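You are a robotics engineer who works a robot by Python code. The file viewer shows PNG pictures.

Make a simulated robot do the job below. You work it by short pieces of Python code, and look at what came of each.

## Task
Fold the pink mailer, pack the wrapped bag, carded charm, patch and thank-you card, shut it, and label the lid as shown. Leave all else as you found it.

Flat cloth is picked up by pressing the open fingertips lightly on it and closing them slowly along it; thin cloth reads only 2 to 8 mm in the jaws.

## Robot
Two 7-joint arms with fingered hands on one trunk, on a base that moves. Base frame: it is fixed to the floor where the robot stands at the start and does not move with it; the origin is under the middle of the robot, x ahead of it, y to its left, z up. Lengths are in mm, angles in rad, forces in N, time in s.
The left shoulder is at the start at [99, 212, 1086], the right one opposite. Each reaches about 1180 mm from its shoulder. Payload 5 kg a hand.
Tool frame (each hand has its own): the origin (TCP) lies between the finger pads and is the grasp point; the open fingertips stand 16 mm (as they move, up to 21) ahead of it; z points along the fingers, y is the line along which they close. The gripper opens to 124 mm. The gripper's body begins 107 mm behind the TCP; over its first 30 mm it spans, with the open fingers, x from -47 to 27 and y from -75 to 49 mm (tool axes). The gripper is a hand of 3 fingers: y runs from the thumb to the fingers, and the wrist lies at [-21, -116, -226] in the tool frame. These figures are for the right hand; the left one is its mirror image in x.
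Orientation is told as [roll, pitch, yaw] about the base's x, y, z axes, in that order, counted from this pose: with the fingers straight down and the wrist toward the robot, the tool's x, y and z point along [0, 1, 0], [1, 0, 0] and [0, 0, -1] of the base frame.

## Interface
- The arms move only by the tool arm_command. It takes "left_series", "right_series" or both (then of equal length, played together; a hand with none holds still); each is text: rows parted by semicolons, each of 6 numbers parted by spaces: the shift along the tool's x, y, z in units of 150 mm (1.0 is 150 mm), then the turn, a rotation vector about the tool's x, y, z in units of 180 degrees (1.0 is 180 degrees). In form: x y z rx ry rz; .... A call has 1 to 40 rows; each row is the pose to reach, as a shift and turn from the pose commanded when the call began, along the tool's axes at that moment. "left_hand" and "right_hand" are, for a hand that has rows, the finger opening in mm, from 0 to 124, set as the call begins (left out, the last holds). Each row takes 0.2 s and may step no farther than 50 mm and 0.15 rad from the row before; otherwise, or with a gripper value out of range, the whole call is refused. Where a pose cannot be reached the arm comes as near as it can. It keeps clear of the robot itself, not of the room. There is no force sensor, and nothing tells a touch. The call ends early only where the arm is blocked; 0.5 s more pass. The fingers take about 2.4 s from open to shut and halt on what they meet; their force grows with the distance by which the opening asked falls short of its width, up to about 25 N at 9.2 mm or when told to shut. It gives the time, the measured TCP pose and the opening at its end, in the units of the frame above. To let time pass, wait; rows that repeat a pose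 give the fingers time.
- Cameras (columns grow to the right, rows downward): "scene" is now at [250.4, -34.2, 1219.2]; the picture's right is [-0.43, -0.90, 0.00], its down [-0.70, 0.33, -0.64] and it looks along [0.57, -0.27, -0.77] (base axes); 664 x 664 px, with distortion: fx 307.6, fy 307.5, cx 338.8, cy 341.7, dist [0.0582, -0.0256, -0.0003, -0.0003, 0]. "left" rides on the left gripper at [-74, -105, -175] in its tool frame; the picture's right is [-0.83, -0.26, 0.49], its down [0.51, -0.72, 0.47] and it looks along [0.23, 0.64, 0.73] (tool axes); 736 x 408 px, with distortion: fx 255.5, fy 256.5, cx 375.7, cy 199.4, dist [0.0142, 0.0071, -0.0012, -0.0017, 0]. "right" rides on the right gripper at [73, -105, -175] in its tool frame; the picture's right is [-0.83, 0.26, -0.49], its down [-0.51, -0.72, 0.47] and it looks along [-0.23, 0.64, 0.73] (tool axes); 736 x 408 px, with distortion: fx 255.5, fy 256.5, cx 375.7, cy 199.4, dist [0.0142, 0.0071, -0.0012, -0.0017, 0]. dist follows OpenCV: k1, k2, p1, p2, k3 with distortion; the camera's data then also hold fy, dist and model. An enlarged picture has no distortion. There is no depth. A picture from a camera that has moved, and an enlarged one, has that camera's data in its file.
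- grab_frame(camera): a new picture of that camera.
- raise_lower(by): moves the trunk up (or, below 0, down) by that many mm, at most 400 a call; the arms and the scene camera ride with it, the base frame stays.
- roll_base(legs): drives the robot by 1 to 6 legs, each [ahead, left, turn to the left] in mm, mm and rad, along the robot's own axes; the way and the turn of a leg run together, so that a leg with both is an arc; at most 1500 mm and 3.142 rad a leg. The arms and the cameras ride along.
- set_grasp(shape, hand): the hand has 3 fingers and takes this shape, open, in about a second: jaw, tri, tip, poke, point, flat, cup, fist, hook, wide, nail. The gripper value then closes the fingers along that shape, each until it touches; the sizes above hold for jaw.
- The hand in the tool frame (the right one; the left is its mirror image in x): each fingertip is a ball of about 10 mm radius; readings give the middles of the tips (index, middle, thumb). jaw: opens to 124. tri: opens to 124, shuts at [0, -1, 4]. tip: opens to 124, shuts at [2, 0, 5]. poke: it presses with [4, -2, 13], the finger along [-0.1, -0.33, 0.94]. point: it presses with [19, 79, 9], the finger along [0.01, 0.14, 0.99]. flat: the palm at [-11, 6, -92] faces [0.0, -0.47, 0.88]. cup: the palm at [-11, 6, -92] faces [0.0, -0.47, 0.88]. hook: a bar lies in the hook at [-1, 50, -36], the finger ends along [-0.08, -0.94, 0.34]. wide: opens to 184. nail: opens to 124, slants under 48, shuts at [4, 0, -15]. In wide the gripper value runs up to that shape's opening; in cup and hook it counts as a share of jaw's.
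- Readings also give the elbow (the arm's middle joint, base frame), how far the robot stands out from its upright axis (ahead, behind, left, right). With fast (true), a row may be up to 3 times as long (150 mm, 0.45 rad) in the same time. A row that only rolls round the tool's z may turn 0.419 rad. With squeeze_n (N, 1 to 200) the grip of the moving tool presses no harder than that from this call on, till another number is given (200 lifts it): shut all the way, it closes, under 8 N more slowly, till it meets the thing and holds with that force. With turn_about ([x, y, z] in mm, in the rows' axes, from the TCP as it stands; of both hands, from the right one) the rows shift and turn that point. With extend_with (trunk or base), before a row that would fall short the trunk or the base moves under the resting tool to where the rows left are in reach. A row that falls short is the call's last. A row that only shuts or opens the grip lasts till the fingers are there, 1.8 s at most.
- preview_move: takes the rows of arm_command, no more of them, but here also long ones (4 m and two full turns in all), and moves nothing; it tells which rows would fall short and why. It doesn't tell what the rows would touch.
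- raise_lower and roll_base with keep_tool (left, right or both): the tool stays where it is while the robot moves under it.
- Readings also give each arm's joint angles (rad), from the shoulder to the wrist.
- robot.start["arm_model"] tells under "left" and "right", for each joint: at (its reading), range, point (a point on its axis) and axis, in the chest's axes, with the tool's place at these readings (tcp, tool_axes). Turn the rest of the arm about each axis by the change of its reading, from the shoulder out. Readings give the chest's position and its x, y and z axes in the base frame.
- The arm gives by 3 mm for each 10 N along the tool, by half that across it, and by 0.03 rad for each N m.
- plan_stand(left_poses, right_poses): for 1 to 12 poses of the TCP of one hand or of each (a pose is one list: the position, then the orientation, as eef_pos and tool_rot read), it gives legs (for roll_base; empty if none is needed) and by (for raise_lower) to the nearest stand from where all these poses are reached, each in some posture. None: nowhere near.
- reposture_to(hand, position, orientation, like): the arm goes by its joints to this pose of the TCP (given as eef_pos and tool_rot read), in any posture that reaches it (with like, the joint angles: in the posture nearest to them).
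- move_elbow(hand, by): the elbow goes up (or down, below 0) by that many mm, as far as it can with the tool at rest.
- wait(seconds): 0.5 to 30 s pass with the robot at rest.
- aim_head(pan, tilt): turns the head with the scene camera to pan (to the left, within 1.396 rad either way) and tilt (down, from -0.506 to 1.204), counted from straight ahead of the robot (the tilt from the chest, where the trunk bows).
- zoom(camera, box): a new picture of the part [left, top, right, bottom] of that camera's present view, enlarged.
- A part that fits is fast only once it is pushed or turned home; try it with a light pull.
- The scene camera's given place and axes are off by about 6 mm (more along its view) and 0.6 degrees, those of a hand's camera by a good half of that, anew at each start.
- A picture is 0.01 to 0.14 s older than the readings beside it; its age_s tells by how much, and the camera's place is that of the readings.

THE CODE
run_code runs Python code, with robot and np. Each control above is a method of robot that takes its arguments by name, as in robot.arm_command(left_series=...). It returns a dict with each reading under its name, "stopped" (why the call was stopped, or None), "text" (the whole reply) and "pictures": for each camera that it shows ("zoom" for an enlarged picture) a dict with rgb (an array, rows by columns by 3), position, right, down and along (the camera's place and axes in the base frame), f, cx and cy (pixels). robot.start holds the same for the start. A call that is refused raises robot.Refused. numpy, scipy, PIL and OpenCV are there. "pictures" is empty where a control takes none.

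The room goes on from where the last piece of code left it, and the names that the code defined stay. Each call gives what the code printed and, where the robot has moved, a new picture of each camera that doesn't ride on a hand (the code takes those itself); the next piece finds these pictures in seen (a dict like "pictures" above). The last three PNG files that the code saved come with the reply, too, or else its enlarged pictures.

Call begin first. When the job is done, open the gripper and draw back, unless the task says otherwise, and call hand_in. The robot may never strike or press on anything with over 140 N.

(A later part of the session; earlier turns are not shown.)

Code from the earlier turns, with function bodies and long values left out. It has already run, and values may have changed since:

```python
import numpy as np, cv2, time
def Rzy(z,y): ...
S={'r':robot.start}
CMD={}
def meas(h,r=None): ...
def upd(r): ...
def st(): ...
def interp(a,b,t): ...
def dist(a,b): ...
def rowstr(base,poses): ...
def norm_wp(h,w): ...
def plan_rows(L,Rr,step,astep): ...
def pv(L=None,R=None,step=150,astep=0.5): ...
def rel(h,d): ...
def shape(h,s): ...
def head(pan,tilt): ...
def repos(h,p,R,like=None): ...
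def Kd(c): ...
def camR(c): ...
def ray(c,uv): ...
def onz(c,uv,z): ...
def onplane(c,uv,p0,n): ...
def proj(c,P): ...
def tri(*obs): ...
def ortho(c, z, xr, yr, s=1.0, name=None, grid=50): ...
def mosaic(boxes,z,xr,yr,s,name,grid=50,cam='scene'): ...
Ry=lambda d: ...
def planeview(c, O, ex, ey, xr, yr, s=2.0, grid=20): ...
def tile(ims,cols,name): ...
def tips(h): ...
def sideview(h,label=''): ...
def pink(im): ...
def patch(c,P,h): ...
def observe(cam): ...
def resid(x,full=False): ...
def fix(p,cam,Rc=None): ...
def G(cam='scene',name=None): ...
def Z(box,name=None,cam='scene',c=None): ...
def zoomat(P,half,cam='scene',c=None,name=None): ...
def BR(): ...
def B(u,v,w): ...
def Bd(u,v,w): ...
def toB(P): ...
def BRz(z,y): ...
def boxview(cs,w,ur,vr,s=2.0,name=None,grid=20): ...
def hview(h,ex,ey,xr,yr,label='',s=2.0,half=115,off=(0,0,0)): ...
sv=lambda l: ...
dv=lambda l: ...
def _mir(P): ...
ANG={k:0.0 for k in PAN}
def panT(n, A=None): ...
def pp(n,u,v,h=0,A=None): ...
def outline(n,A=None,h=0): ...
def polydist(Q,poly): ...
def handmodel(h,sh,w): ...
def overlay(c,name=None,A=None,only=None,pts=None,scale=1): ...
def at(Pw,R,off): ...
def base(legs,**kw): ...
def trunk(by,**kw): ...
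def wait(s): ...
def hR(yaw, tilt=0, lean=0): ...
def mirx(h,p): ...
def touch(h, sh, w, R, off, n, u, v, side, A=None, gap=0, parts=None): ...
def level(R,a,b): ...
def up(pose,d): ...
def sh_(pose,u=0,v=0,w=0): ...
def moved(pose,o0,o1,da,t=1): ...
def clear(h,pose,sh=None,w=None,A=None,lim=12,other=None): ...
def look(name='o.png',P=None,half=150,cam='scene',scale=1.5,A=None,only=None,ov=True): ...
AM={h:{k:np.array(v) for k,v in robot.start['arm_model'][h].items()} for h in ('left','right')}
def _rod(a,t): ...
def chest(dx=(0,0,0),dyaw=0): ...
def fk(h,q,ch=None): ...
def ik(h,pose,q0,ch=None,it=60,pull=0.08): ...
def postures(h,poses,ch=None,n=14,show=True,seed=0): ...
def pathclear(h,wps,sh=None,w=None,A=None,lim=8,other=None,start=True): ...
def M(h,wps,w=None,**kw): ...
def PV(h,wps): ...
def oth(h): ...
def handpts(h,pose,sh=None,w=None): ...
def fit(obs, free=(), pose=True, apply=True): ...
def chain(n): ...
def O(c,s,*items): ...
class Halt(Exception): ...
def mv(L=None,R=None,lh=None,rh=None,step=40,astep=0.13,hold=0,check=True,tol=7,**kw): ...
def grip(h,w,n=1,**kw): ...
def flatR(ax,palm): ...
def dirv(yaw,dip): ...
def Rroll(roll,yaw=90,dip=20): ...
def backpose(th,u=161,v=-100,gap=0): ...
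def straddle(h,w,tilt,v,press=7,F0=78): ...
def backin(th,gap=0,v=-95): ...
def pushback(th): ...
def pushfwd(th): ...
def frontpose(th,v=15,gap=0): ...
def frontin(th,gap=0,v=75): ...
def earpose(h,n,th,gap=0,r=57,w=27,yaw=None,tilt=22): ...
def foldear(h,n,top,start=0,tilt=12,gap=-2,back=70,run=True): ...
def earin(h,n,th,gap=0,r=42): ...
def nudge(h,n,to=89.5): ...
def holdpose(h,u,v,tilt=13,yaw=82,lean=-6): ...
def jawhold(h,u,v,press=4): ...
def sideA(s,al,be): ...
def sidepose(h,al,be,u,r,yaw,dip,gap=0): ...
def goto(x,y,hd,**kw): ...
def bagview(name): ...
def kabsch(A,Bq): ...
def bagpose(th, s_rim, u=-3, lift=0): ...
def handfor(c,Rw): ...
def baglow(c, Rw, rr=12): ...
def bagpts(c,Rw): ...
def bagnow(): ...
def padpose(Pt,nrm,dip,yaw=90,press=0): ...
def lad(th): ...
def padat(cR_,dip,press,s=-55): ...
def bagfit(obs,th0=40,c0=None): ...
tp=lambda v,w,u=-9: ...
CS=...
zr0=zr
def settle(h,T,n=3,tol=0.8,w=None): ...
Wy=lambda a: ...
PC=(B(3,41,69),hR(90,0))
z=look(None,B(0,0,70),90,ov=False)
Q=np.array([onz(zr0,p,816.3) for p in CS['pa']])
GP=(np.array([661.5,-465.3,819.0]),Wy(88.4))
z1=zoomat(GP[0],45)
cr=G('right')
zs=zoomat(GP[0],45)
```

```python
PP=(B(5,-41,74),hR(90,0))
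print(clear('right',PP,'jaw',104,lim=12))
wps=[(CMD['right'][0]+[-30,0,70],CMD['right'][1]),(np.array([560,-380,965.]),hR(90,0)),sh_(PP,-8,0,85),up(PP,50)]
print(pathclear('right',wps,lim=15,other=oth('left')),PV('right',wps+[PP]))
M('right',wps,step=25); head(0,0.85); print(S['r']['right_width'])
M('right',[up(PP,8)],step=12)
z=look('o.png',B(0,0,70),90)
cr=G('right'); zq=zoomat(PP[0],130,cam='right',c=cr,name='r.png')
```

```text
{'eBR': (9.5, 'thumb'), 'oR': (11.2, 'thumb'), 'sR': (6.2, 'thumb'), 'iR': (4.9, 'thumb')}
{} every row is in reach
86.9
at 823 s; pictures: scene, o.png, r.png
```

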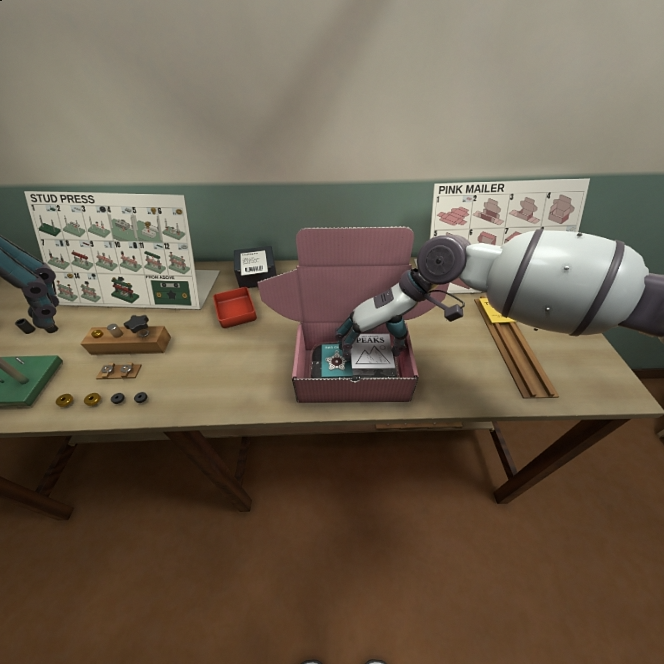

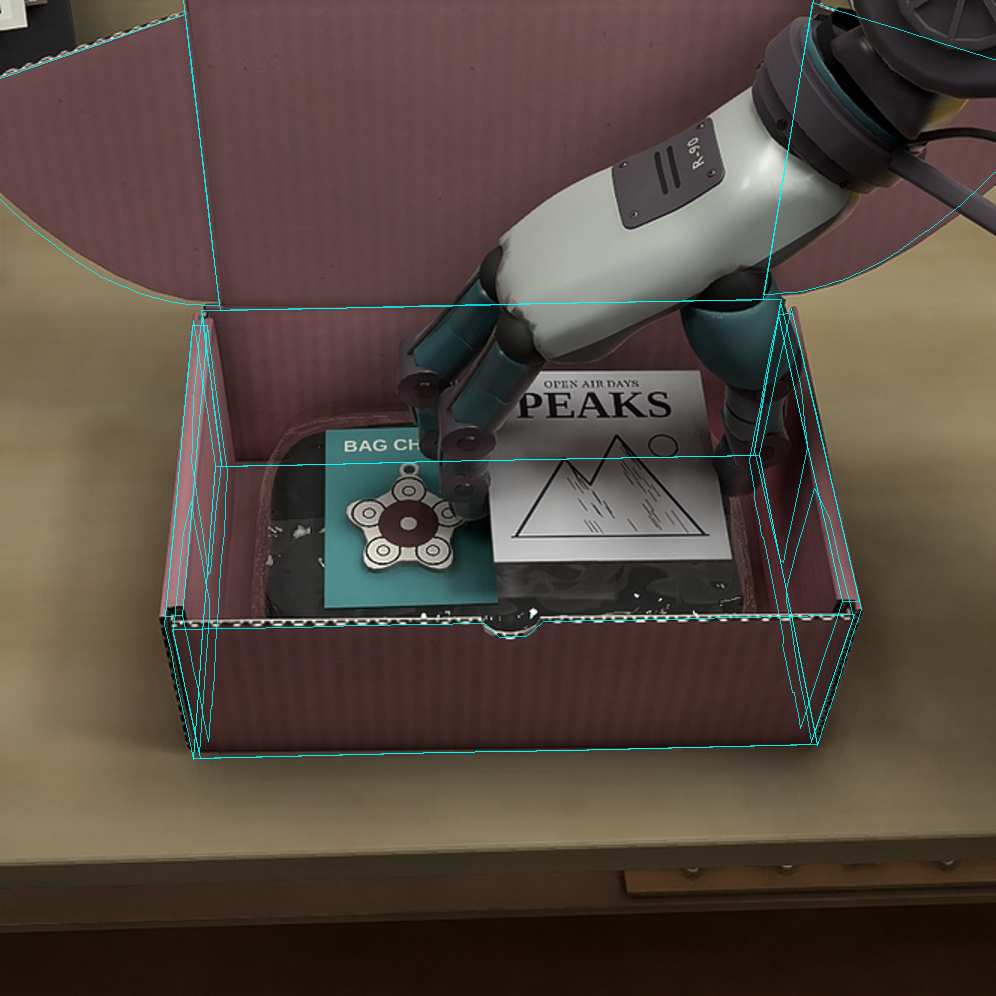

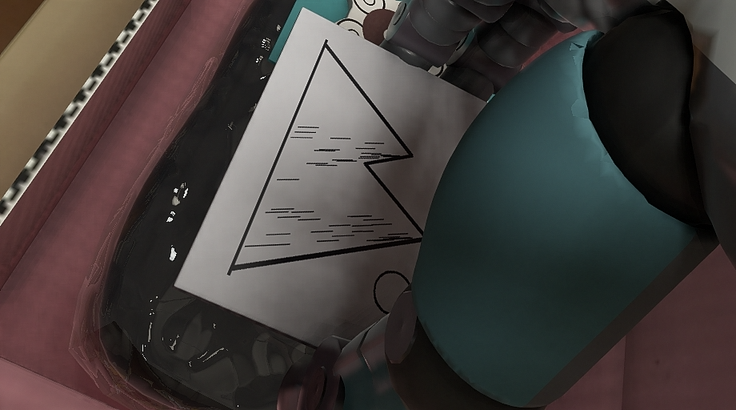

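```python
PP=(B(5,-40,73),hR(90,0))
M('right',[PP],step=5); print((meas('right')[0]-PP[0]).round(1),S['r']['right_width'])
print(grip('right',94)); print(grip('right',103))
z1=look(None,B(0,0,70),90,ov=False)
M('right',[up(PP,30)],step=10); M('right',[sh_(PP,-10,0,80),sh_(PP,-20,-200,110)])
z=look(None,B(0,0,70),90,ov=False); tile([z1['rgb'],z['rgb']],2,'z.png')
```

```text
[0.4 0.6 2.4] 84.8
94.6
101.9
at 829 s; pictures: scene, z.png
```

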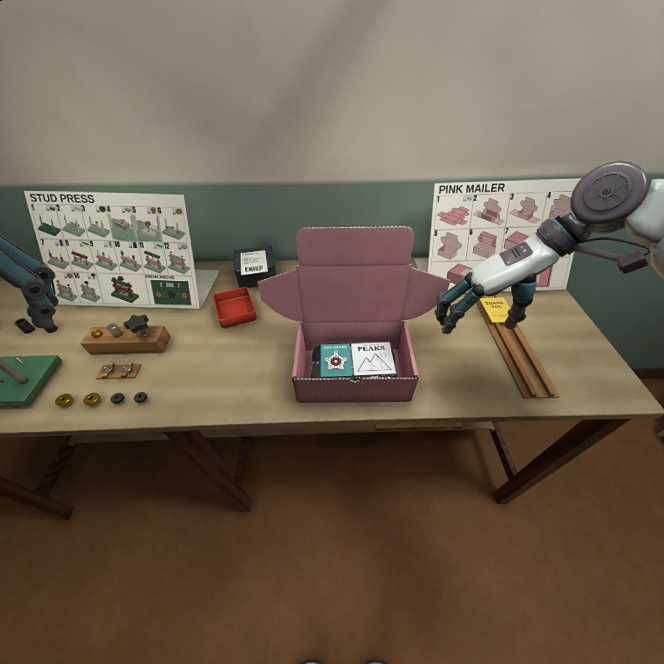

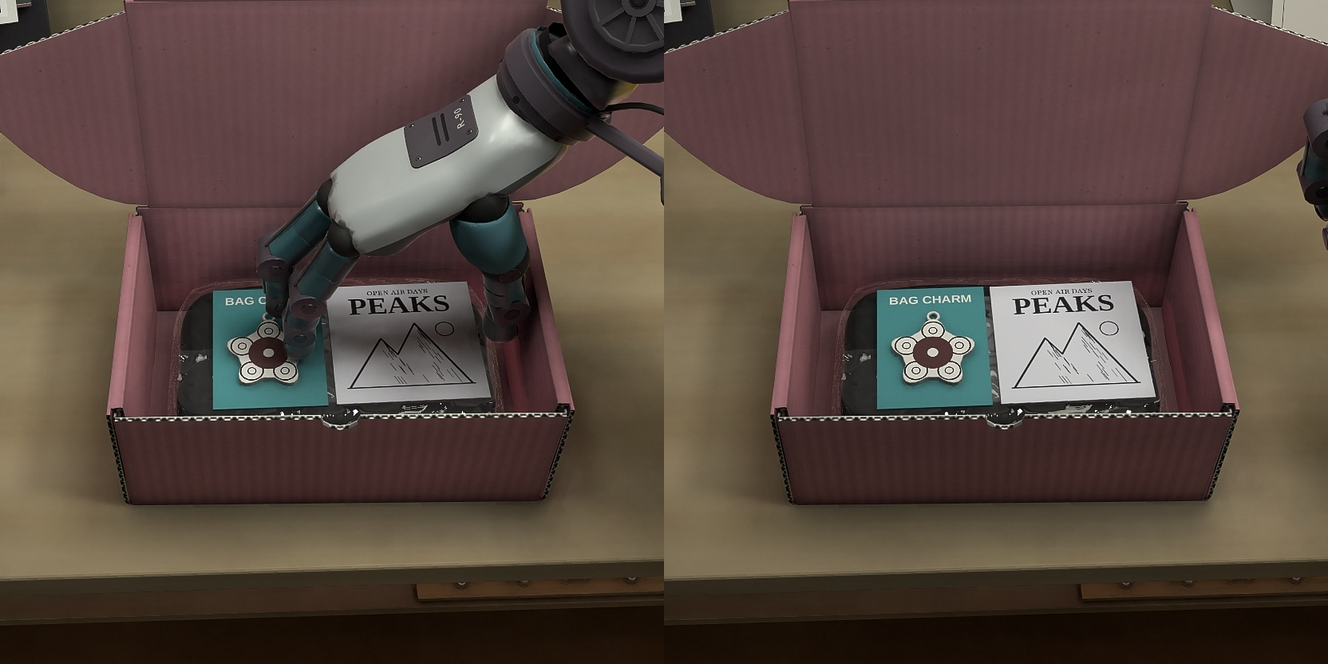

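```python
Q=np.array([onz(zr0,p,816.3) for p in CS['ty']]); print(Q.mean(0))
GT=(np.array([772.5,-463.6,819.6]),Wy(91.8))
print(PV('right',[up(GT,120),GT]))
M('right',[(np.array([680,-440,980.]),GT[1]),up(GT,110),up(GT,40)],92); M('right',[up(GT,8)],step=12); print(settle('right',up(GT,8)))
print(S['r']['right_fingertips'],tips('right').round(1)); st()
head(-0.5,0.75)
cr=G('right'); zq=zoomat(GT[0],110,cam='right',c=cr,name='r.png'); zs=zoomat(GT[0],45,name='z.png')
```

```text
[ 774.817 -463.46   816.3  ]
every row is in reach
[-0.1  0.2  2.4]
[[8.1, 56.0, 4.5], [-16.1, 55.1, 4.0], [-0.4, -57.3, 4.0]] [[ 762.5 -407.7  825.3]
 [ 786.8 -407.8  825.8]
 [ 774.6 -520.7  826.2]]
left p [ 398.6  382.6 1149.4] z [ 0. -0. -1.] y [ 0.72 -0.7   0.  ] w 33.5 jaw err [-1.4  2.6 -0.6] 0.1 elb [ -51.  674. 1267.] q [ 2.14  1.74 -1.43  2.27  1.88 -1.17 -0.23]
right p [ 772.4 -463.4  830. ] z [-0. -0. -1.] y [-0.03  1.   -0.  ] w 92.1 jaw err [0.6 0.7 2.6] 0.2 elb [ 382. -474. 1154.] q [ 1.69  0.6  -1.35  0.46  2.05 -1.52 -1.85]
clock 834.7 base [-77.4, -10.9, -0.008] trunk [-463.0, 100.0]
at 836 s; pictures: scene, r.png, z.png
```

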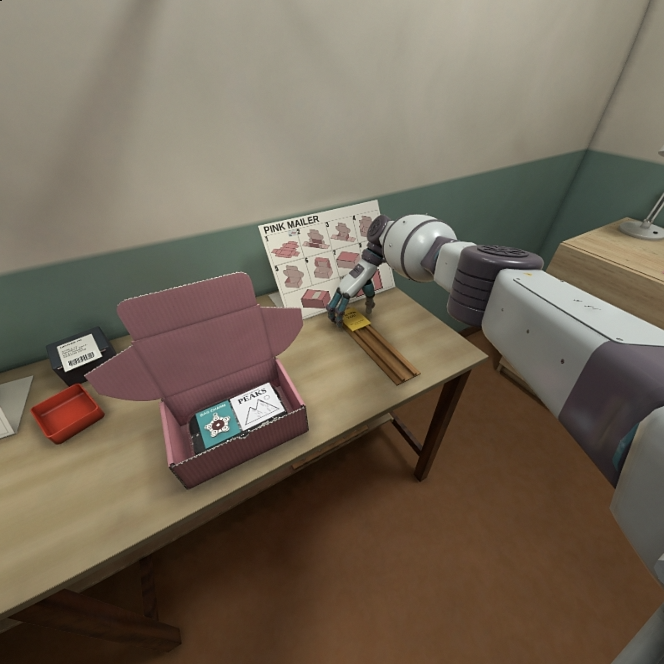

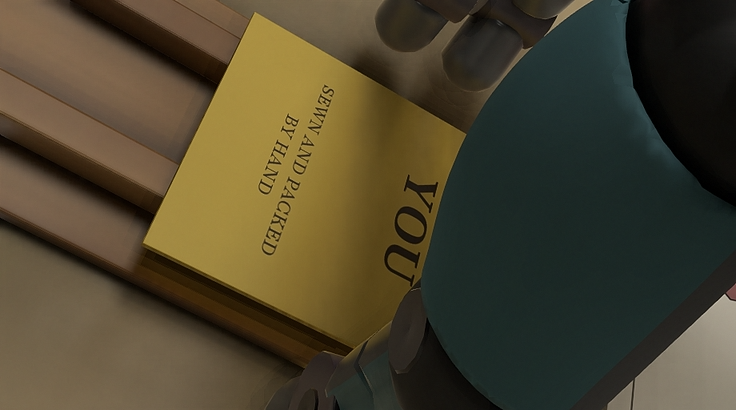

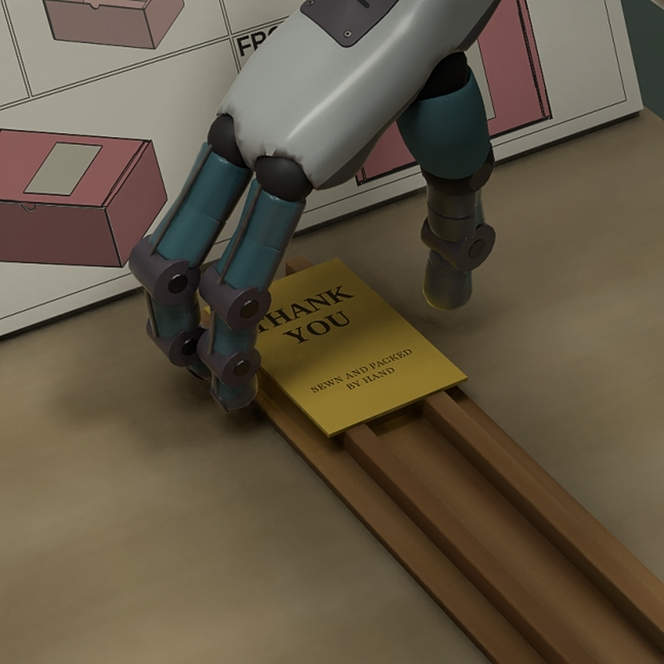

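```python
M('right',[up(CMD['right'],-9)],step=4,hold=1); print((meas('right')[0]-GT[0]).round(1),tips('right').round(1))
print(grip('right',0,squeeze_n=6)); print((meas('right')[0]-GT[0]).round(1),tips('right').round(1))
z1=zoomat(GT[0],45)
M('right',[up(CMD['right'],26)],step=6); print(S['r']['right_width'])
cr=G('right'); zq=zoomat(GT[0]+[0,0,24],110,cam='right',c=cr,name='r.png'); zs=zoomat(GT[0],45); tile([z1['rgb'],zs['rgb']],2,'z.png')
```

```text
[-0.4 -0.4  1.4] [[ 762.2 -408.3  816.3]
 [ 786.5 -408.4  816.8]
 [ 774.3 -521.3  817.2]]
65.9
[-0.4 -0.5  1.6] [[ 762.9 -421.8  815.6]
 [ 786.  -421.2  815.7]
 [ 773.7 -507.7  817.5]]
65.9
at 840 s; pictures: scene, r.png, z.png
```

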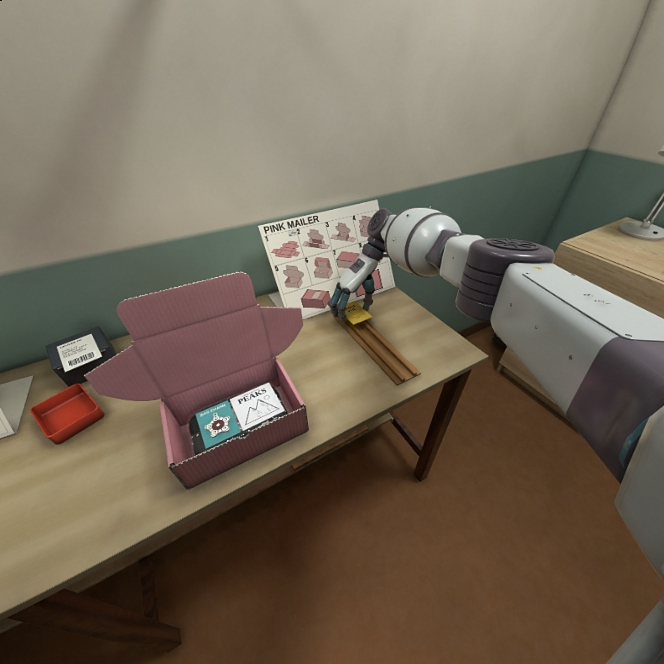

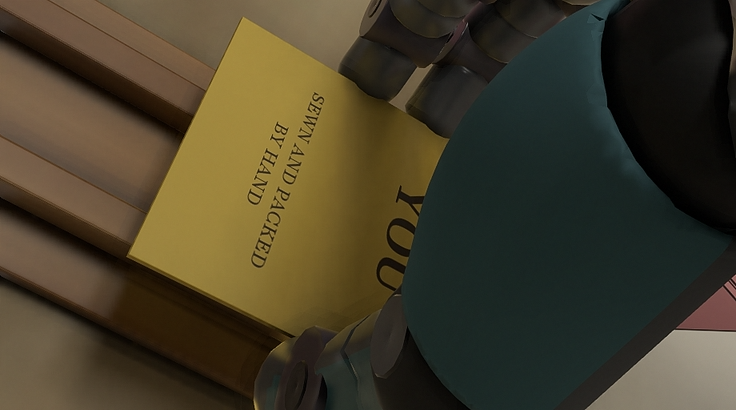

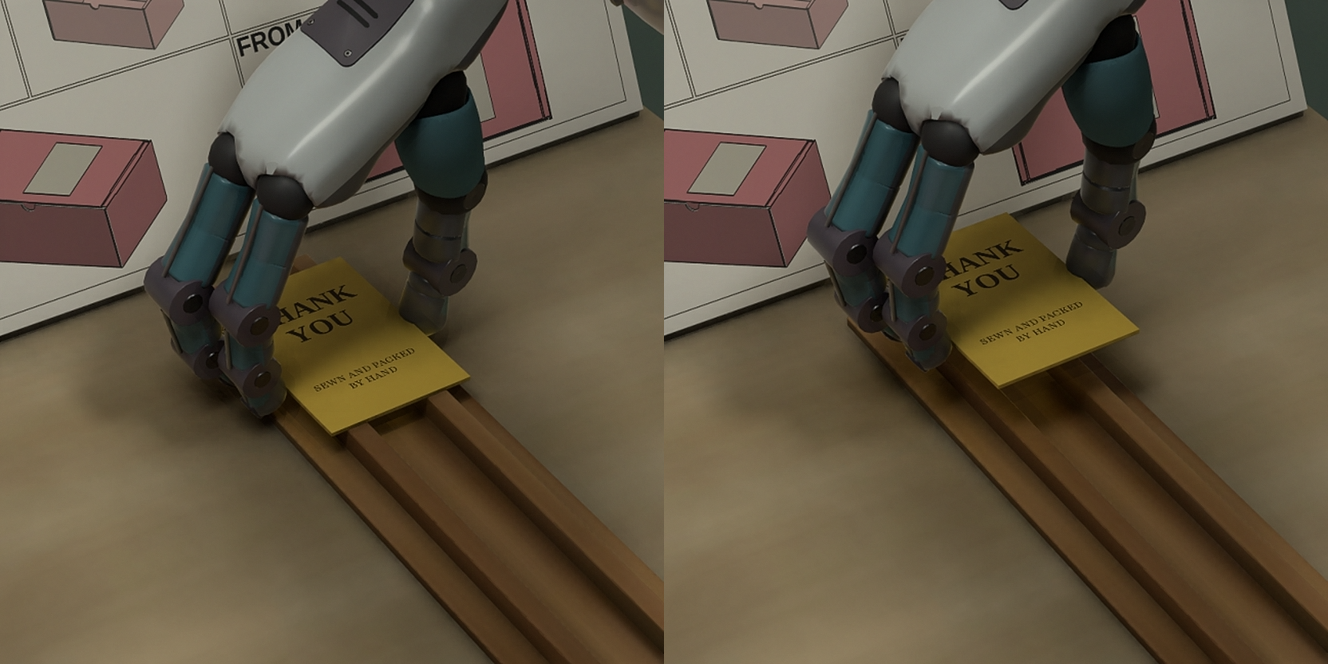

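```python
PTY=(B(6,-36,73.5),hR(90,0))
wps=[(CMD['right'][0]+[-50,0,60],CMD['right'][1]),(np.array([570,-420,960.]),hR(90,0)),(np.array([560,-330,965.]),hR(90,0)),sh_(PTY,-8,0,85),up(PTY,50)]
print(pathclear('right',wps,lim=15,other=oth('left')),PV('right',wps+[PTY]))
M('right',wps,step=28); head(0,0.85); print(S['r']['right_width'])
M('right',[up(PTY,10)],step=12); M('right',[PTY],step=5); print((meas('right')[0]-PTY[0]).round(1),S['r']['right_width'])
z1=look(None,B(0,0,70),90,ov=False)
print(grip('right',77))
M('right',[up(PTY,30)],step=10); M('right',[sh_(PTY,-10,0,80),sh_(PTY,-40,-200,110)])
z=look(None,B(0,0,70),90,ov=False); tile([z1['rgb'],z['rgb']],2,'z.png')
```

```text
{} every row is in reach
65.9
[0.6 1.7 1. ] 65.3
75.9
at 854 s; pictures: scene, z.png
```

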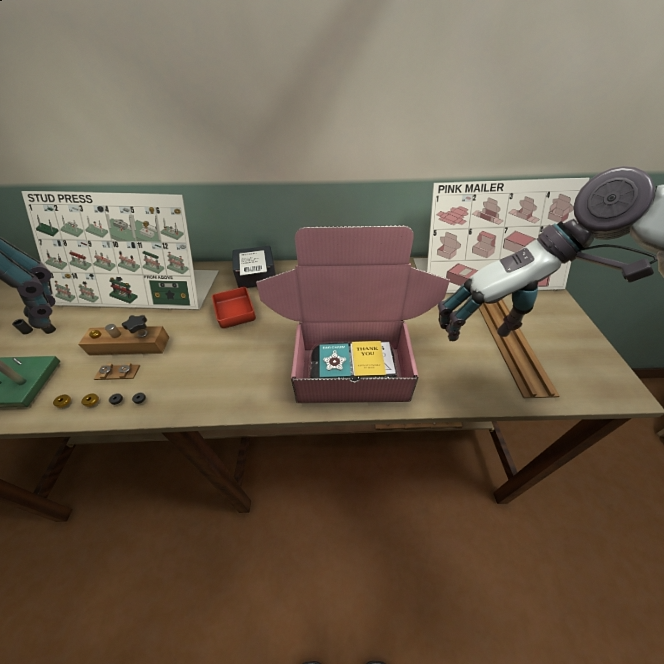

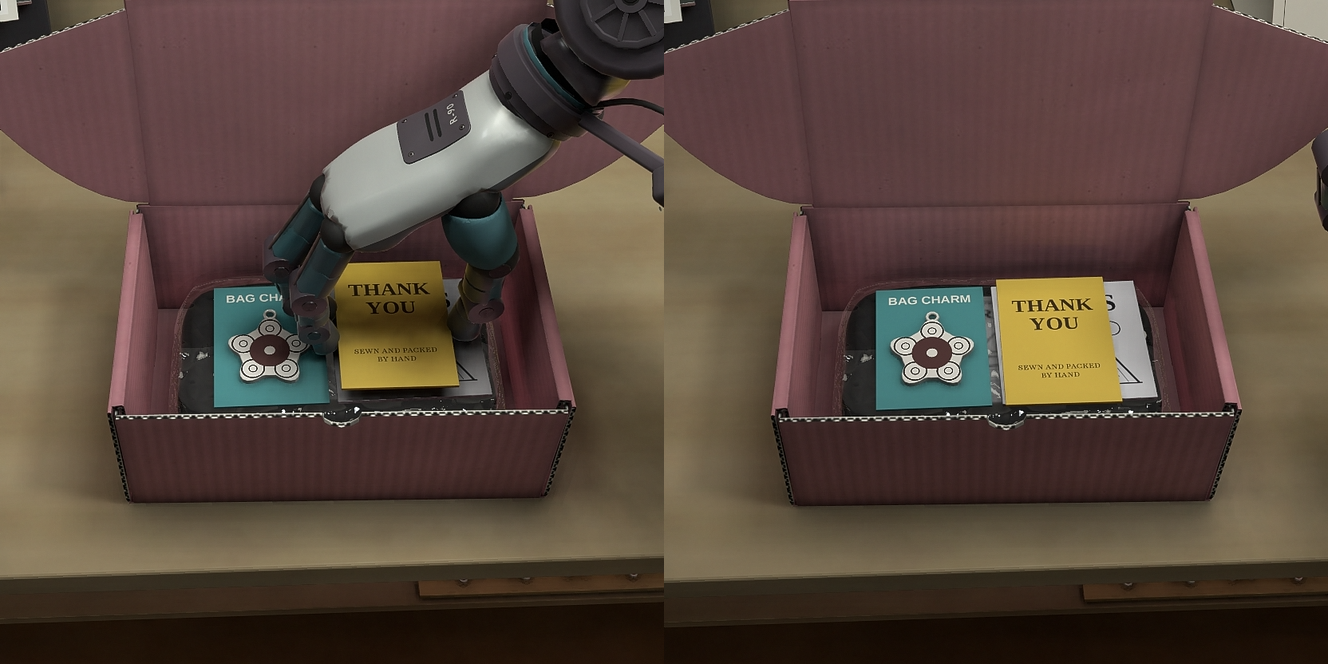

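```python
def ppose(n,pf,zf,yf,A=None):
    Rp,t=panT(n,A); return pp(n,*pf,A=A), BR()@Rp@Rzy(zf,yf)
def tuckpinch(phi,lag=0,gam=10,d=50,v=-92,out=0,A={}):
    g=np.radians(gam); zf=np.array([-np.sin(g),np.cos(g),0]); pf=np.array([325.5+d,v,0])-zf*out
    p,_=ppose('tuck',pf,zf,(0,0,1),{**A,'tuck':phi}); _,R=ppose('tuck',pf,zf,(0,0,1),{**A,'tuck':phi-lag}); return p,R
def wingpinch(h,phi,lag=0,gam=50,d=58,hh=98,out=0,A={}):
    sg=1 if h=='left' else -1; n='wL' if sg>0 else 'wR'; g=np.radians(gam)
    zf=-np.array([np.sin(g),sg*np.cos(g),0]); pf=np.array([174.5+hh,sg*(117.5+d),0])-zf*out
    p,_=ppose(n,pf,zf,(0,0,1),{**A,n:phi}); _,R=ppose(n,pf,zf,(0,0,1),{**A,n:phi-lag}); return p,R
print(S['r']['chest position'],AM['right']['range'].round(2).tolist())
for phi in (0,35,70,103):
    P=tuckpinch(phi); print(phi,toB(P[0]).round(),(P[0]+P[1]@[-21,-116,-226]).round(),clear('right',P,'jaw',18,A={'tuck':phi},lim=15))
for gam in (10,30):
  for dx in (0,100):
    print('tuck',gam,dx); postures('right',[tuckpinch(p,gam=gam) for p in (0,25,50,75,103)],ch=chest((dx,0,0)))
for phi,l in ((0,0),(45,0),(92,0),(92,25),(92,48)):
    A={'tuck':65,'lid':l,'wR':phi,'wL':phi}
    P=wingpinch('right',phi,A=A); print(phi,l,toB(P[0]).round(),(P[0]+P[1]@[-21,-116,-226]).round(),clear('right',P,'jaw',18,A=A,lim=15,other=('left',wingpinch('left',phi,A=A),'jaw',18)))
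for dx in (0,100):
    print('wing',dx); postures('right',[wingpinch('right',p,A={'lid':l}) for p,l in ((0,0),(30,0),(60,0),(92,0),(92,25),(92,48))],ch=chest((dx,0,0)))
z=look('o.png',B(40,0,150),120)
```

```text
[-31.5, -13.3, 1277.3] [[-1.15, 2.97], [-0.4, 2.57], [-2.57, 2.57], [0.03, 2.51], [-2.86, 2.86], [-2.01, 2.01], [-3.0, 3.0]]
0 [103. -92. 298.] [ 793. -354. 1146.] {'tuck': (7.1, 'index')}
35 [ 73. -92. 291.] [ 713. -355. 1200.] {'tuck': (7.1, 'index')}
70 [ 53. -92. 269.] [ 617. -356. 1198.] {'tuck': (7.1, 'middle')}
103 [ 49. -92. 241.] [ 543. -357. 1146.] {'tuck': (7.1, 'middle')}
tuck 10 0
right margin 0.20 q [ 1.89  0.66 -1.66  1.07 -0.13  1.81 -0.03] elbow [ 380. -494. 1224.] 
right margin 0.03 q [-1.03  2.54  1.03  1.08  0.13  1.81 -0.23] elbow [ 394. -475. 1295.] 
right margin -3.50 q [ 1.46  0.51 -0.7   1.08  2.44 -1.99 -2.76] elbow [ 365. -441. 1071.] (present)
tuck 10 100
right margin 0.34 q [ 1.86  0.87 -1.62  1.47 -0.17  1.62  0.01] elbow [ 414. -571. 1221.] 
right margin 0.30 q [ 1.49  0.81 -1.04  1.47 -0.43  1.71  0.27] elbow [ 399. -553. 1112.] 
right margin 0.18 q [-0.88  2.38  0.87  1.47  0.15  1.62 -0.32] elbow [ 441. -538. 1343.] 
right margin -3.25 q [ 1.23  0.61 -0.53  1.47  2.45 -1.87 -2.61] elbow [ 393. -486. 1010.] (present)
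tuck 30 0
right margin 0.22 q [ 2.04  0.63 -1.77  1.11 -0.29  1.79  0.16] elbow [ 391. -481. 1277.] 
right margin 0.01 q [-0.97  2.55  1.09  1.11 -0.12  1.76  0.03] elbow [ 395. -468. 1325.] 
right margin -1.36 q [ 1.68  0.58 -1.05  1.11  2.43 -1.95 -2.69] elbow [ 385. -465. 1155.] (present)
tuck 30 100
right margin 0.16 q [ 2.01  0.84 -1.69  1.5  -0.35  1.62  0.26] elbow [ 429. -559. 1268.] 
right margin 0.16 q [-0.82  2.39  0.95  1.5  -0.1   1.56  0.01] elbow [ 440. -532. 1367.] 
right margin -0.61 q [ 1.5   0.73 -0.89  1.5   2.43 -1.83 -2.53] elbow [ 422. -526. 1108.] (present)
0 0 [  93. -176.  195.] [ 793. -348. 1171.] {'wR': (7.1, 'index')}
45 0 [  52. -159.  198.] [ 627. -377. 1184.] {'wR': (7.1, 'index')}
92 0 [  35. -115.  200.] [ 486. -273. 1195.] {'tuck': (13.6, 'middle'), 'wR': (7.1, 'index')}
92 25 [  -3. -115.  169.] [ 375. -274. 1095.] {'tuck': (13.6, 'middle'), 'wR': (7.1, 'middle')}
92 48 [ -24. -115.  129.] [ 320. -275.  970.] {'tuck': (13.6, 'middle'), 'wR': (7.1, 'index')}
wing 0
right margin 0.16 q [ 2.05  0.64 -1.92  1.1  -0.54  1.81  0.17] elbow [ 386. -488. 1279.] 
right margin 0.07 q [ 1.82  0.66 -1.45  1.1   2.33 -1.93 -2.8 ] elbow [ 376. -495. 1201.] (present)
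right margin 0.04 q [-1.11  2.49  1.27  1.1   2.58 -1.82 -2.95] elbow [ 385. -490. 1271.] 
right margin 0.02 q [-0.98  2.55  0.98  1.1  -0.39  1.76  0.07] elbow [ 393. -472. 1317.] 
right margin -1.84 q [ 2.29 -0.19  2.48  1.1   0.91  2.   -0.8 ] elbow [ 448. -161. 1378.] 
wing 100
right margin -0.26 q [-1.02  2.31  1.16  1.49  2.6  -1.63 -2.88] elbow [ 426. -561. 1299.] 
right margin -0.27 q [ 2.03  0.86 -1.83  1.49 -0.61  1.67  0.32] elbow [ 421. -567. 1272.] 
right margin -0.27 q [-0.83  2.39  0.85  1.49 -0.38  1.56  0.11] elbow [ 439. -535. 1361.] 
right margin -0.27 q [ 1.71  0.86 -1.35  1.49  2.33 -1.82 -2.64] elbow [ 409. -568. 1182.] (present)
right margin -2.93 q [ 2.42 -0.29  2.49  1.49 -2.29 -1.86  2.14] elbow [ 522. -112. 1432.] 
right margin -2.95 q [ 2.43 -0.27  2.53  1.49  0.83  1.84 -0.98] elbow [ 521. -121. 1439.]
at 854 s; pictures: o.png
```

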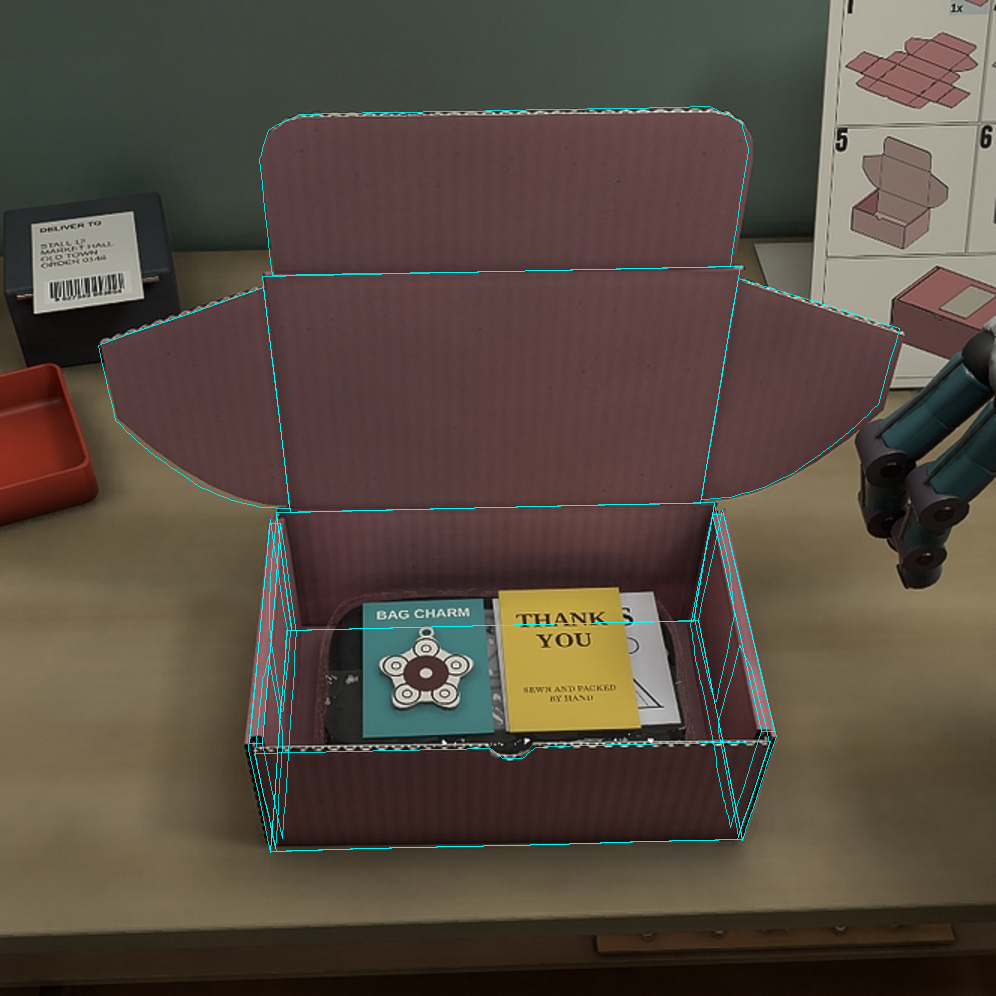

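```python
def tuckpinch(phi,gam=10,d=50,v=-92,out=0,A={}):
    g=np.radians(gam); zf=np.array([-np.sin(g),np.cos(g),0]); pf=np.array([325.5+d,v,-2.0])-zf*out
    return ppose('tuck',pf,zf,(0,0,-1),{**A,'tuck':phi})
def wingpinch(h,phi,gam=45,d=60,hh=96,out=0,A={}):
    sg=1 if h=='left' else -1; n='wL' if sg>0 else 'wR'; g=np.radians(gam)
    zf=-np.array([np.sin(g),sg*np.cos(g),0]); pf=np.array([174.5+hh,sg*(117.5+d),-2.0])-zf*out
    return ppose(n,pf,zf,(0,0,-1),{**A,n:phi})
HL=(B(-40,122.9,86),hR(-85,0)); HR_=(B(-40,-122.9,86),hR(85,0))
HL=(B(-40,122.9,86),hR(-90,0)); HR_=(B(-40,-122.9,86),hR(90,0))
print(clear('left',HL,'jaw',36,lim=15))
for phi in (0,35,70,103):
    P=tuckpinch(phi); print(phi,toB(P[0]).round(),(P[0]+P[1]@[-21,-116,-226]).round(),clear('right',P,'jaw',18,A={'tuck':phi},lim=20,other=('left',HL,'jaw',10)))
postures('right',[tuckpinch(p) for p in (0,25,50,75,103)])
for phi in (0,45,80,102):
    A={'tuck':65,'wR':phi}
    P=wingpinch('right',phi,A=A); print(phi,toB(P[0]).round(),(P[0]+P[1]@[-21,-116,-226]).round(),clear('right',P,'jaw',18,A=A,lim=20,other=('left',HL,'jaw',10)))
postures('right',[wingpinch('right',p) for p in (0,30,60,80,102)])
postures('left',[wingpinch('left',p) for p in (0,30,60,80,102)]); st()
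```

```text
{'eFL': (14.6, 'thumb'), 'oL': (11.6, 'thumb')}
0 [105. -92. 298.] [ 560. -364. 1125.] {'tuck': (6.1, 'thumb')}
35 [ 75. -92. 292.] [ 535. -364. 1049.] {'tuck': (6.1, 'thumb')}
70 [ 54. -92. 271.] [ 558. -364.  972.] {'tuck': (6.1, 'thumb')}
103 [ 49. -92. 243.] [ 616. -363.  924.] {'tuck': (6.1, 'thumb')}
right margin 0.56 q [ 2.09  1.06 -2.01  1.86  0.75  0.22  2.26] elbow [ 242. -630. 1279.] 
right margin 0.51 q [ 1.33  1.04 -1.02  1.86  2.03 -0.33  0.74] elbow [ 203. -625. 1117.] (present)
right margin 0.48 q [ 0.84  0.34  0.01  1.86  1.31 -1.17  0.86] elbow [ 198. -385.  870.] 
right margin 0.35 q [ 2.15  1.05 -2.08  1.86 -2.27 -0.25 -0.98] elbow [ 246. -627. 1292.] 
right margin 0.02 q [-0.71  2.23  0.65  1.86  1.31  0.44  1.85] elbow [ 275. -593. 1373.] 
right margin 0.01 q [-0.69  2.24  0.62  1.86 -1.81 -0.46 -1.3 ] elbow [ 278. -589. 1380.] 
right margin -4.54 q [ 2.48 -0.29  2.57  1.86 -0.9  -1.74 -1.01] elbow [ 412. -110. 1456.] 
right margin -4.88 q [ 0.98  0.81 -0.48  1.86 -1.51  0.65 -2.22] elbow [ 187. -563.  994.] 
right margin -4.88 q [ 0.84  0.39 -0.03  1.86 -1.8   1.12 -2.27] elbow [ 195. -408.  878.] 
0 [  96. -178.  193.] [ 563. -398. 1146.] {'wR': (6.1, 'thumb')}
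45 [  53. -161.  197.] [ 429. -250. 1157.] {'wR': (6.1, 'thumb')}
80 [  35. -130.  198.] [ 423.  -93. 1158.] {'wR': (6.1, 'thumb')}
102 [  35. -107.  198.] [ 467.   -4. 1154.] {'wR': (6.1, 'thumb')}
right margin 0.11 q [ 0.88  0.59 -0.13  1.84  1.13 -1.33  0.67] elbow [ 190. -488.  924.] 
right margin 0.05 q [ 1.16  1.01 -0.73  1.84 -1.74  0.86 -2.3 ] elbow [ 184. -619. 1081.] 
right margin 0.02 q [ 0.93  0.76 -0.32  1.84 -1.9   1.15 -2.39] elbow [ 183. -550.  976.] 
right margin -0.96 q [-0.51  2.35  0.35  1.84 -2.16 -0.18 -1.23] elbow [ 281. -558. 1447.] 
right margin -1.58 q [-0.54  2.3   0.42  1.84  0.69  0.14  2.17] elbow [ 272. -574. 1429.] 
right margin -2.22 q [ 1.71  1.15 -1.47  1.84  1.59 -0.54  0.88] elbow [ 203. -648. 1207.] (present)
right margin -8.04 q [ 2.46 -0.3   2.46  1.84 -1.1  -1.37 -1.33] elbow [ 415. -111. 1449.] 
left margin 0.09 q [ 1.21  0.98 -0.83  1.91 -1.9   0.84 -2.09] elbow [ 212.  579. 1082.] 
left margin 0.06 q [ 0.87  0.51 -0.16  1.91  1.   -1.36  0.77] elbow [203. 424. 904.] 
left margin 0.05 q [ 0.94  0.71 -0.36  1.91 -2.03  1.16 -2.25] elbow [201. 499. 962.] 
left margin -1.70 q [-0.63  2.27  0.59  1.91  0.84 -0.05  2.02] elbow [ 288.  549. 1402.] 
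left margin -1.70 q [-0.67  2.24  0.65  1.91  1.17 -0.09  1.66] elbow [ 283.  559. 1386.] 
left margin -1.83 q [-0.66  2.24  0.64  1.91 -2.01  0.08 -1.44] elbow [ 284.  557. 1390.] 
left margin -1.83 q [-0.55  2.36  0.45  1.91 -1.17 -0.08 -2.18] elbow [ 301.  521. 1438.] 
left margin -2.81 q [ 1.72  1.1  -1.49  1.91  1.33 -0.55  1.18] elbow [ 234.  605. 1203.] (present)
left margin -11.55 q [ 2.52 -0.35  2.57  1.91 -1.04 -1.28 -1.34] elbow [ 398.   50. 1470.] 
left p [ 399.   383.2 1149.1] z [ 0. -0. -1.] y [ 0.72 -0.7   0.  ] w 33.5 jaw err [-1.   3.2 -0.9] 0.2 elb [ -53.  677. 1270.] q [ 2.14  1.74 -1.43  2.27  1.88 -1.17 -0.23]
right p [ 535.1 -279.9  984.9] z [ 0.  0. -1.] y [-0.01  1.    0.  ] w 75.9 jaw err [0.  1.8 2.9] 0.3 elb [ 195. -653. 1222.] q [ 1.75  1.16 -1.39  1.88  2.   -1.16 -1.  ]
clock 853.8 base [-77.4, -10.8, -0.008] trunk [-463.0, 100.0]
at 854 s; pictures: none, as the robot has not moved
```

```python
def wingpinch(sg,phi,inner='thumb',gam=45,d=60,hh=96,out=0,lag=0,A={}):
    n='wL' if sg>0 else 'wR'; g=np.radians(gam); s=-1 if inner=='thumb' else 1
    zf=-np.array([np.sin(g),sg*np.cos(g),0]); pf=np.array([174.5+hh,sg*(117.5+d),2.0*s])-zf*out
    p,_=ppose(n,pf,zf,(0,0,s),{**A,n:phi}); _,R=ppose(n,pf,zf,(0,0,s),{**A,n:phi-lag}); return p,R
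def best(h,poses,ch=None):
    o=postures(h,poses,ch=ch,show=False,n=8)
    return [(round(k[0],2),k[1].round(1).tolist(),k[3]==0) for k in o if k[3]==0 or k is o[0]]
for gam in (35,50,60):
    for p0 in (0,20):
        print('V1',gam,p0,best('right',[wingpinch(-1,p,'fingers',gam) for p in np.linspace(p0,100,5)]))
for gam in (50,60,70):
    print('V2',gam,best('left',[wingpinch(-1,p,'thumb',gam) for p in np.linspace(0,100,5)]), clear('left',wingpinch(-1,100,'thumb',gam),'jaw',18,A={'tuck':63,'wR':100},lim=25))
for gam in (45,60,75):
    print('V3',gam,best('right',[wingpinch(-1,p,'thumb',gam) for p in np.linspace(0,60,4)]),clear('right',wingpinch(-1,60,'thumb',gam),'jaw',18,A={'tuck':63,'wR':60},lim=25,other=('left',wingpinch(1,60,'thumb',gam),'jaw',18)))
```

```text
V1 35 0 [(np.float64(0.15), [2.0, 0.7, -1.8, 1.0, -0.4, 1.8, 0.0], False), (np.float64(0.02), [1.6, 0.7, -1.2, 1.0, 2.4, -2.0, -2.9], True)]
V1 35 20 [(np.float64(0.25), [1.5, 0.9, -1.1, 1.4, -0.8, 1.6, 0.5], False), (np.float64(0.25), [1.4, 0.8, -0.8, 1.4, 2.2, -1.7, -2.5], True)]
V1 50 0 [(np.float64(0.15), [2.1, 0.6, -1.9, 1.1, -0.5, 1.8, 0.2], False), (np.float64(0.07), [1.8, 0.7, -1.5, 1.1, 2.3, -1.9, -2.8], True)]
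V1 50 20 [(np.float64(0.31), [1.6, 0.8, -1.2, 1.4, 2.2, -1.7, -2.4], True)]
V1 60 0 [(np.float64(0.2), [2.1, 0.6, -2.0, 1.1, -0.6, 1.8, 0.3], False), (np.float64(0.09), [1.9, 0.6, -1.6, 1.1, 2.3, -1.9, -2.7], True)]
V1 60 20 [(np.float64(0.3), [1.8, 0.8, -1.4, 1.4, 2.3, -1.7, -2.3], True)]
V2 50 [(np.float64(0.18), [2.1, -0.2, -1.9, 1.2, 1.1, -1.7, 1.2], True)] {'wR': (6.1, 'thumb')}
V2 60 [(np.float64(0.27), [2.1, -0.1, -1.9, 1.3, 1.2, -1.7, 1.3], True)] {'tuck': (10.9, 'thumb'), 'wR': (6.1, 'thumb')}
V2 70 [(np.float64(0.36), [2.1, -0.0, -1.8, 1.4, 1.1, -1.6, 1.4], True)] {'tuck': (-4.5, 'thumb'), 'wR': (6.1, 'thumb')}
V3 45 [(np.float64(0.22), [1.7, 1.1, -1.5, 1.8, 1.6, -0.5, 0.9], True)] {'wR': (6.1, 'thumb')}
V3 60 [(np.float64(0.31), [2.4, 1.0, -2.2, 1.9, 1.5, -0.5, 1.1], False), (np.float64(0.28), [1.8, 1.1, -1.4, 1.9, 1.3, -0.8, 1.0], True)] {'wR': (6.1, 'thumb')}
V3 75 [(np.float64(0.24), [1.8, 1.0, -1.4, 1.9, 1.1, -1.0, 1.0], True)] {'tuck': (8.4, 'thumb'), 'wR': (6.1, 'thumb')}
at 854 s; pictures: none, as the robot has not moved
```

```python
wL=[sh_(HL,-30,60,130),sh_(HL,0,0,45)]
T0=tuckpinch(0); wR=[sh_(tuckpinch(0,out=130),-50,0,0),tuckpinch(0,out=75)]
print(pathclear('left',wL+[HL],'jaw',36,lim=10),pathclear('right',wR+[T0],'jaw',44,lim=12),PV('right',wR+[tuckpinch(p) for p in (0,25,50,75,103)]))
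M('left',wL,36); M('left',[HL],step=15); print(grip('left',0,squeeze_n=12))
M('right',wR,44); M('right',[T0],step=20); st()
z=look('o.png',B(40,0,170),130)
cr=G('right'); zq=zoomat(T0[0],130,cam='right',c=cr); overlay(zq,'r.png')
```

```text
{} {} every row is in reach
4.2
left p [525.2  79.2 888.2] z [ 0. -0. -1.] y [ 0.01 -1.    0.  ] w 4.3 jaw err [-0.2  2.1  3.7] 0.2 elb [ 302.  554. 1208.] q [ 1.81  0.92 -1.69  1.94  1.77 -0.82 -0.69]
right p [ 671.3 -136.3 1098.6] z [-0.02  0.98 -0.18] y [ 1.    0.01 -0.08] w 44.9 jaw err [-0.9 -0.   2.4] 0.3 elb [ 214. -633. 1156.] q [ 1.51  1.08 -1.26  1.86  2.26 -0.24  0.56]
clock 865.9 base [-77.4, -10.8, -0.008] trunk [-463.0, 100.0]
at 866 s; pictures: scene, o.png, r.png
```

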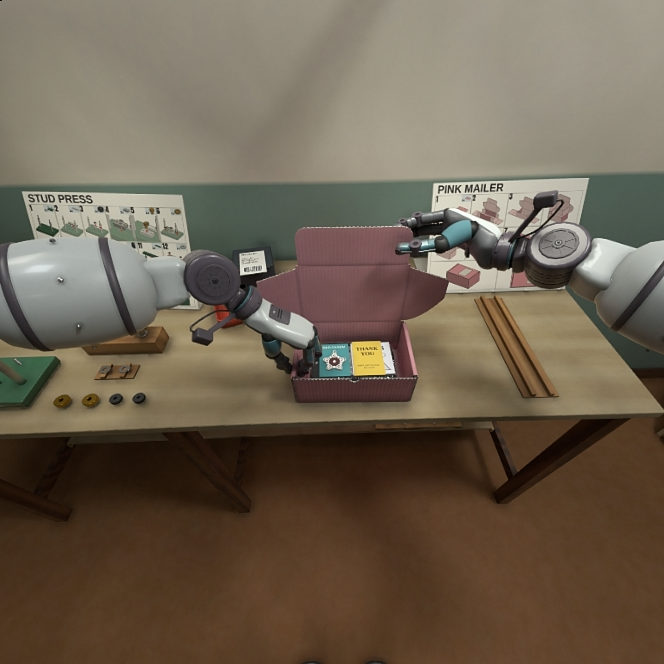

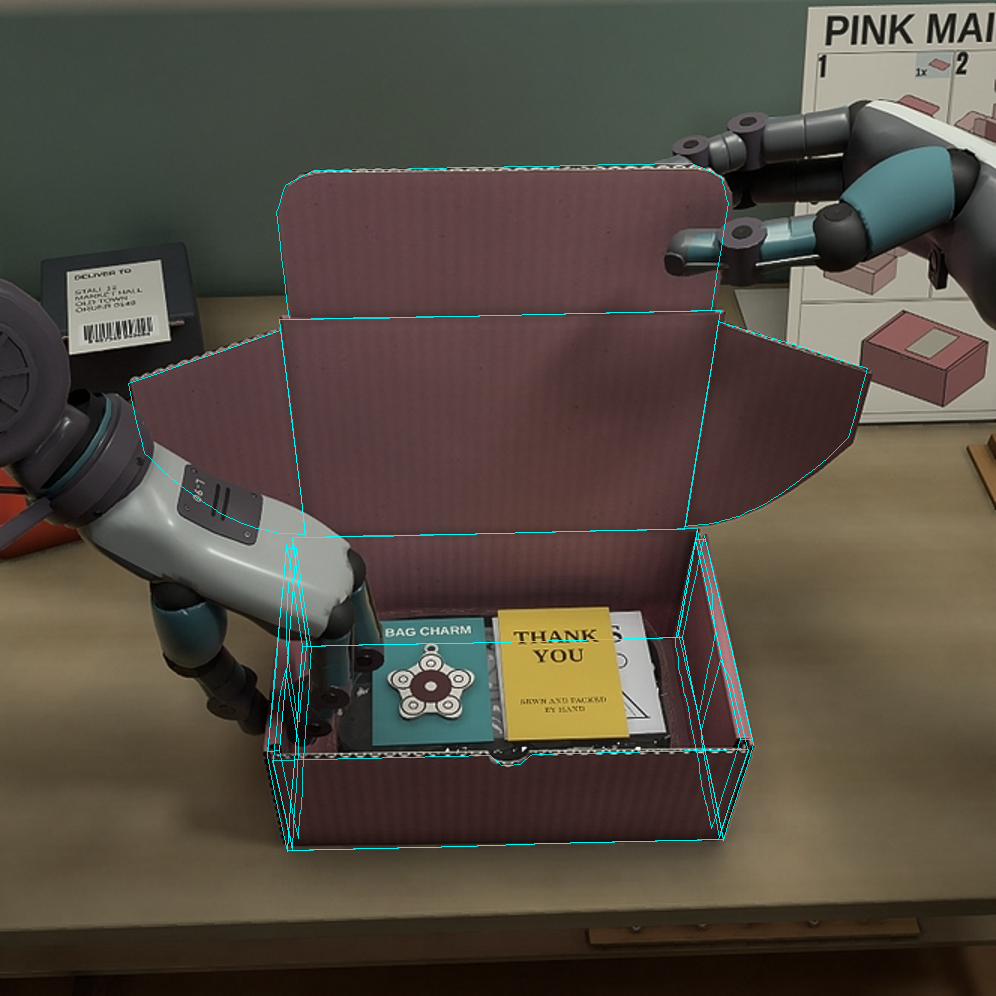

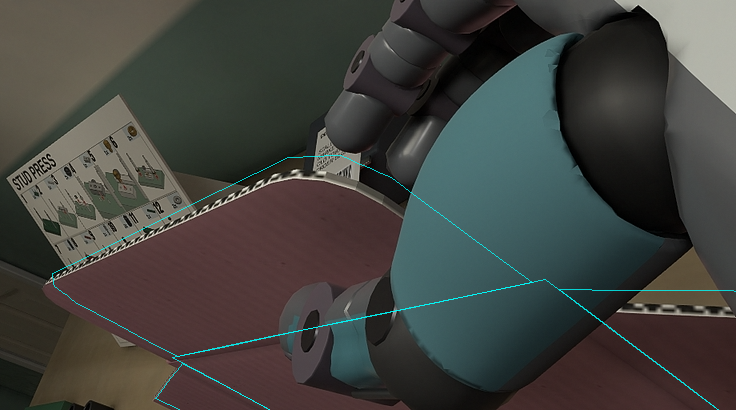

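```python
ANG['lid']=0.8
M('right',[tuckpinch(0)]); print(grip('right',0,squeeze_n=15))
M('right',[tuckpinch(p) for p in (10,20,30,40,50)],astep=0.09); st()
z=look('o.png',B(40,0,170),130,A={'tuck':50})
cr=G('right'); zq=zoomat(pp('tuck',340,-60,0,A={'tuck':50}),130,cam='right',c=cr); overlay(zq,'r.png',A={'tuck':50})
```

```text
0.7
left p [524.6  79.  888.3] z [ 0. -0. -1.] y [ 0.01 -1.    0.  ] w 3.8 jaw err [-0.8  1.9  3.8] 0.2 elb [ 301.  556. 1210.] q [ 1.81  0.92 -1.69  1.94  1.77 -0.82 -0.69]
right p [ 625.8 -137.3 1089.2] z [ 0.12  0.99 -0.12] y [0.69 0.   0.72] w 0.1 jaw err [-1.9 -0.6  6.5] 0.4 elb [ 130. -487.  894.] q [ 0.71  0.6  -0.25  1.82  2.38 -0.6  -0.67]
clock 871.3 base [-77.4, -10.8, -0.008] trunk [-463.0, 100.0]
at 872 s; pictures: scene, o.png, r.png
```

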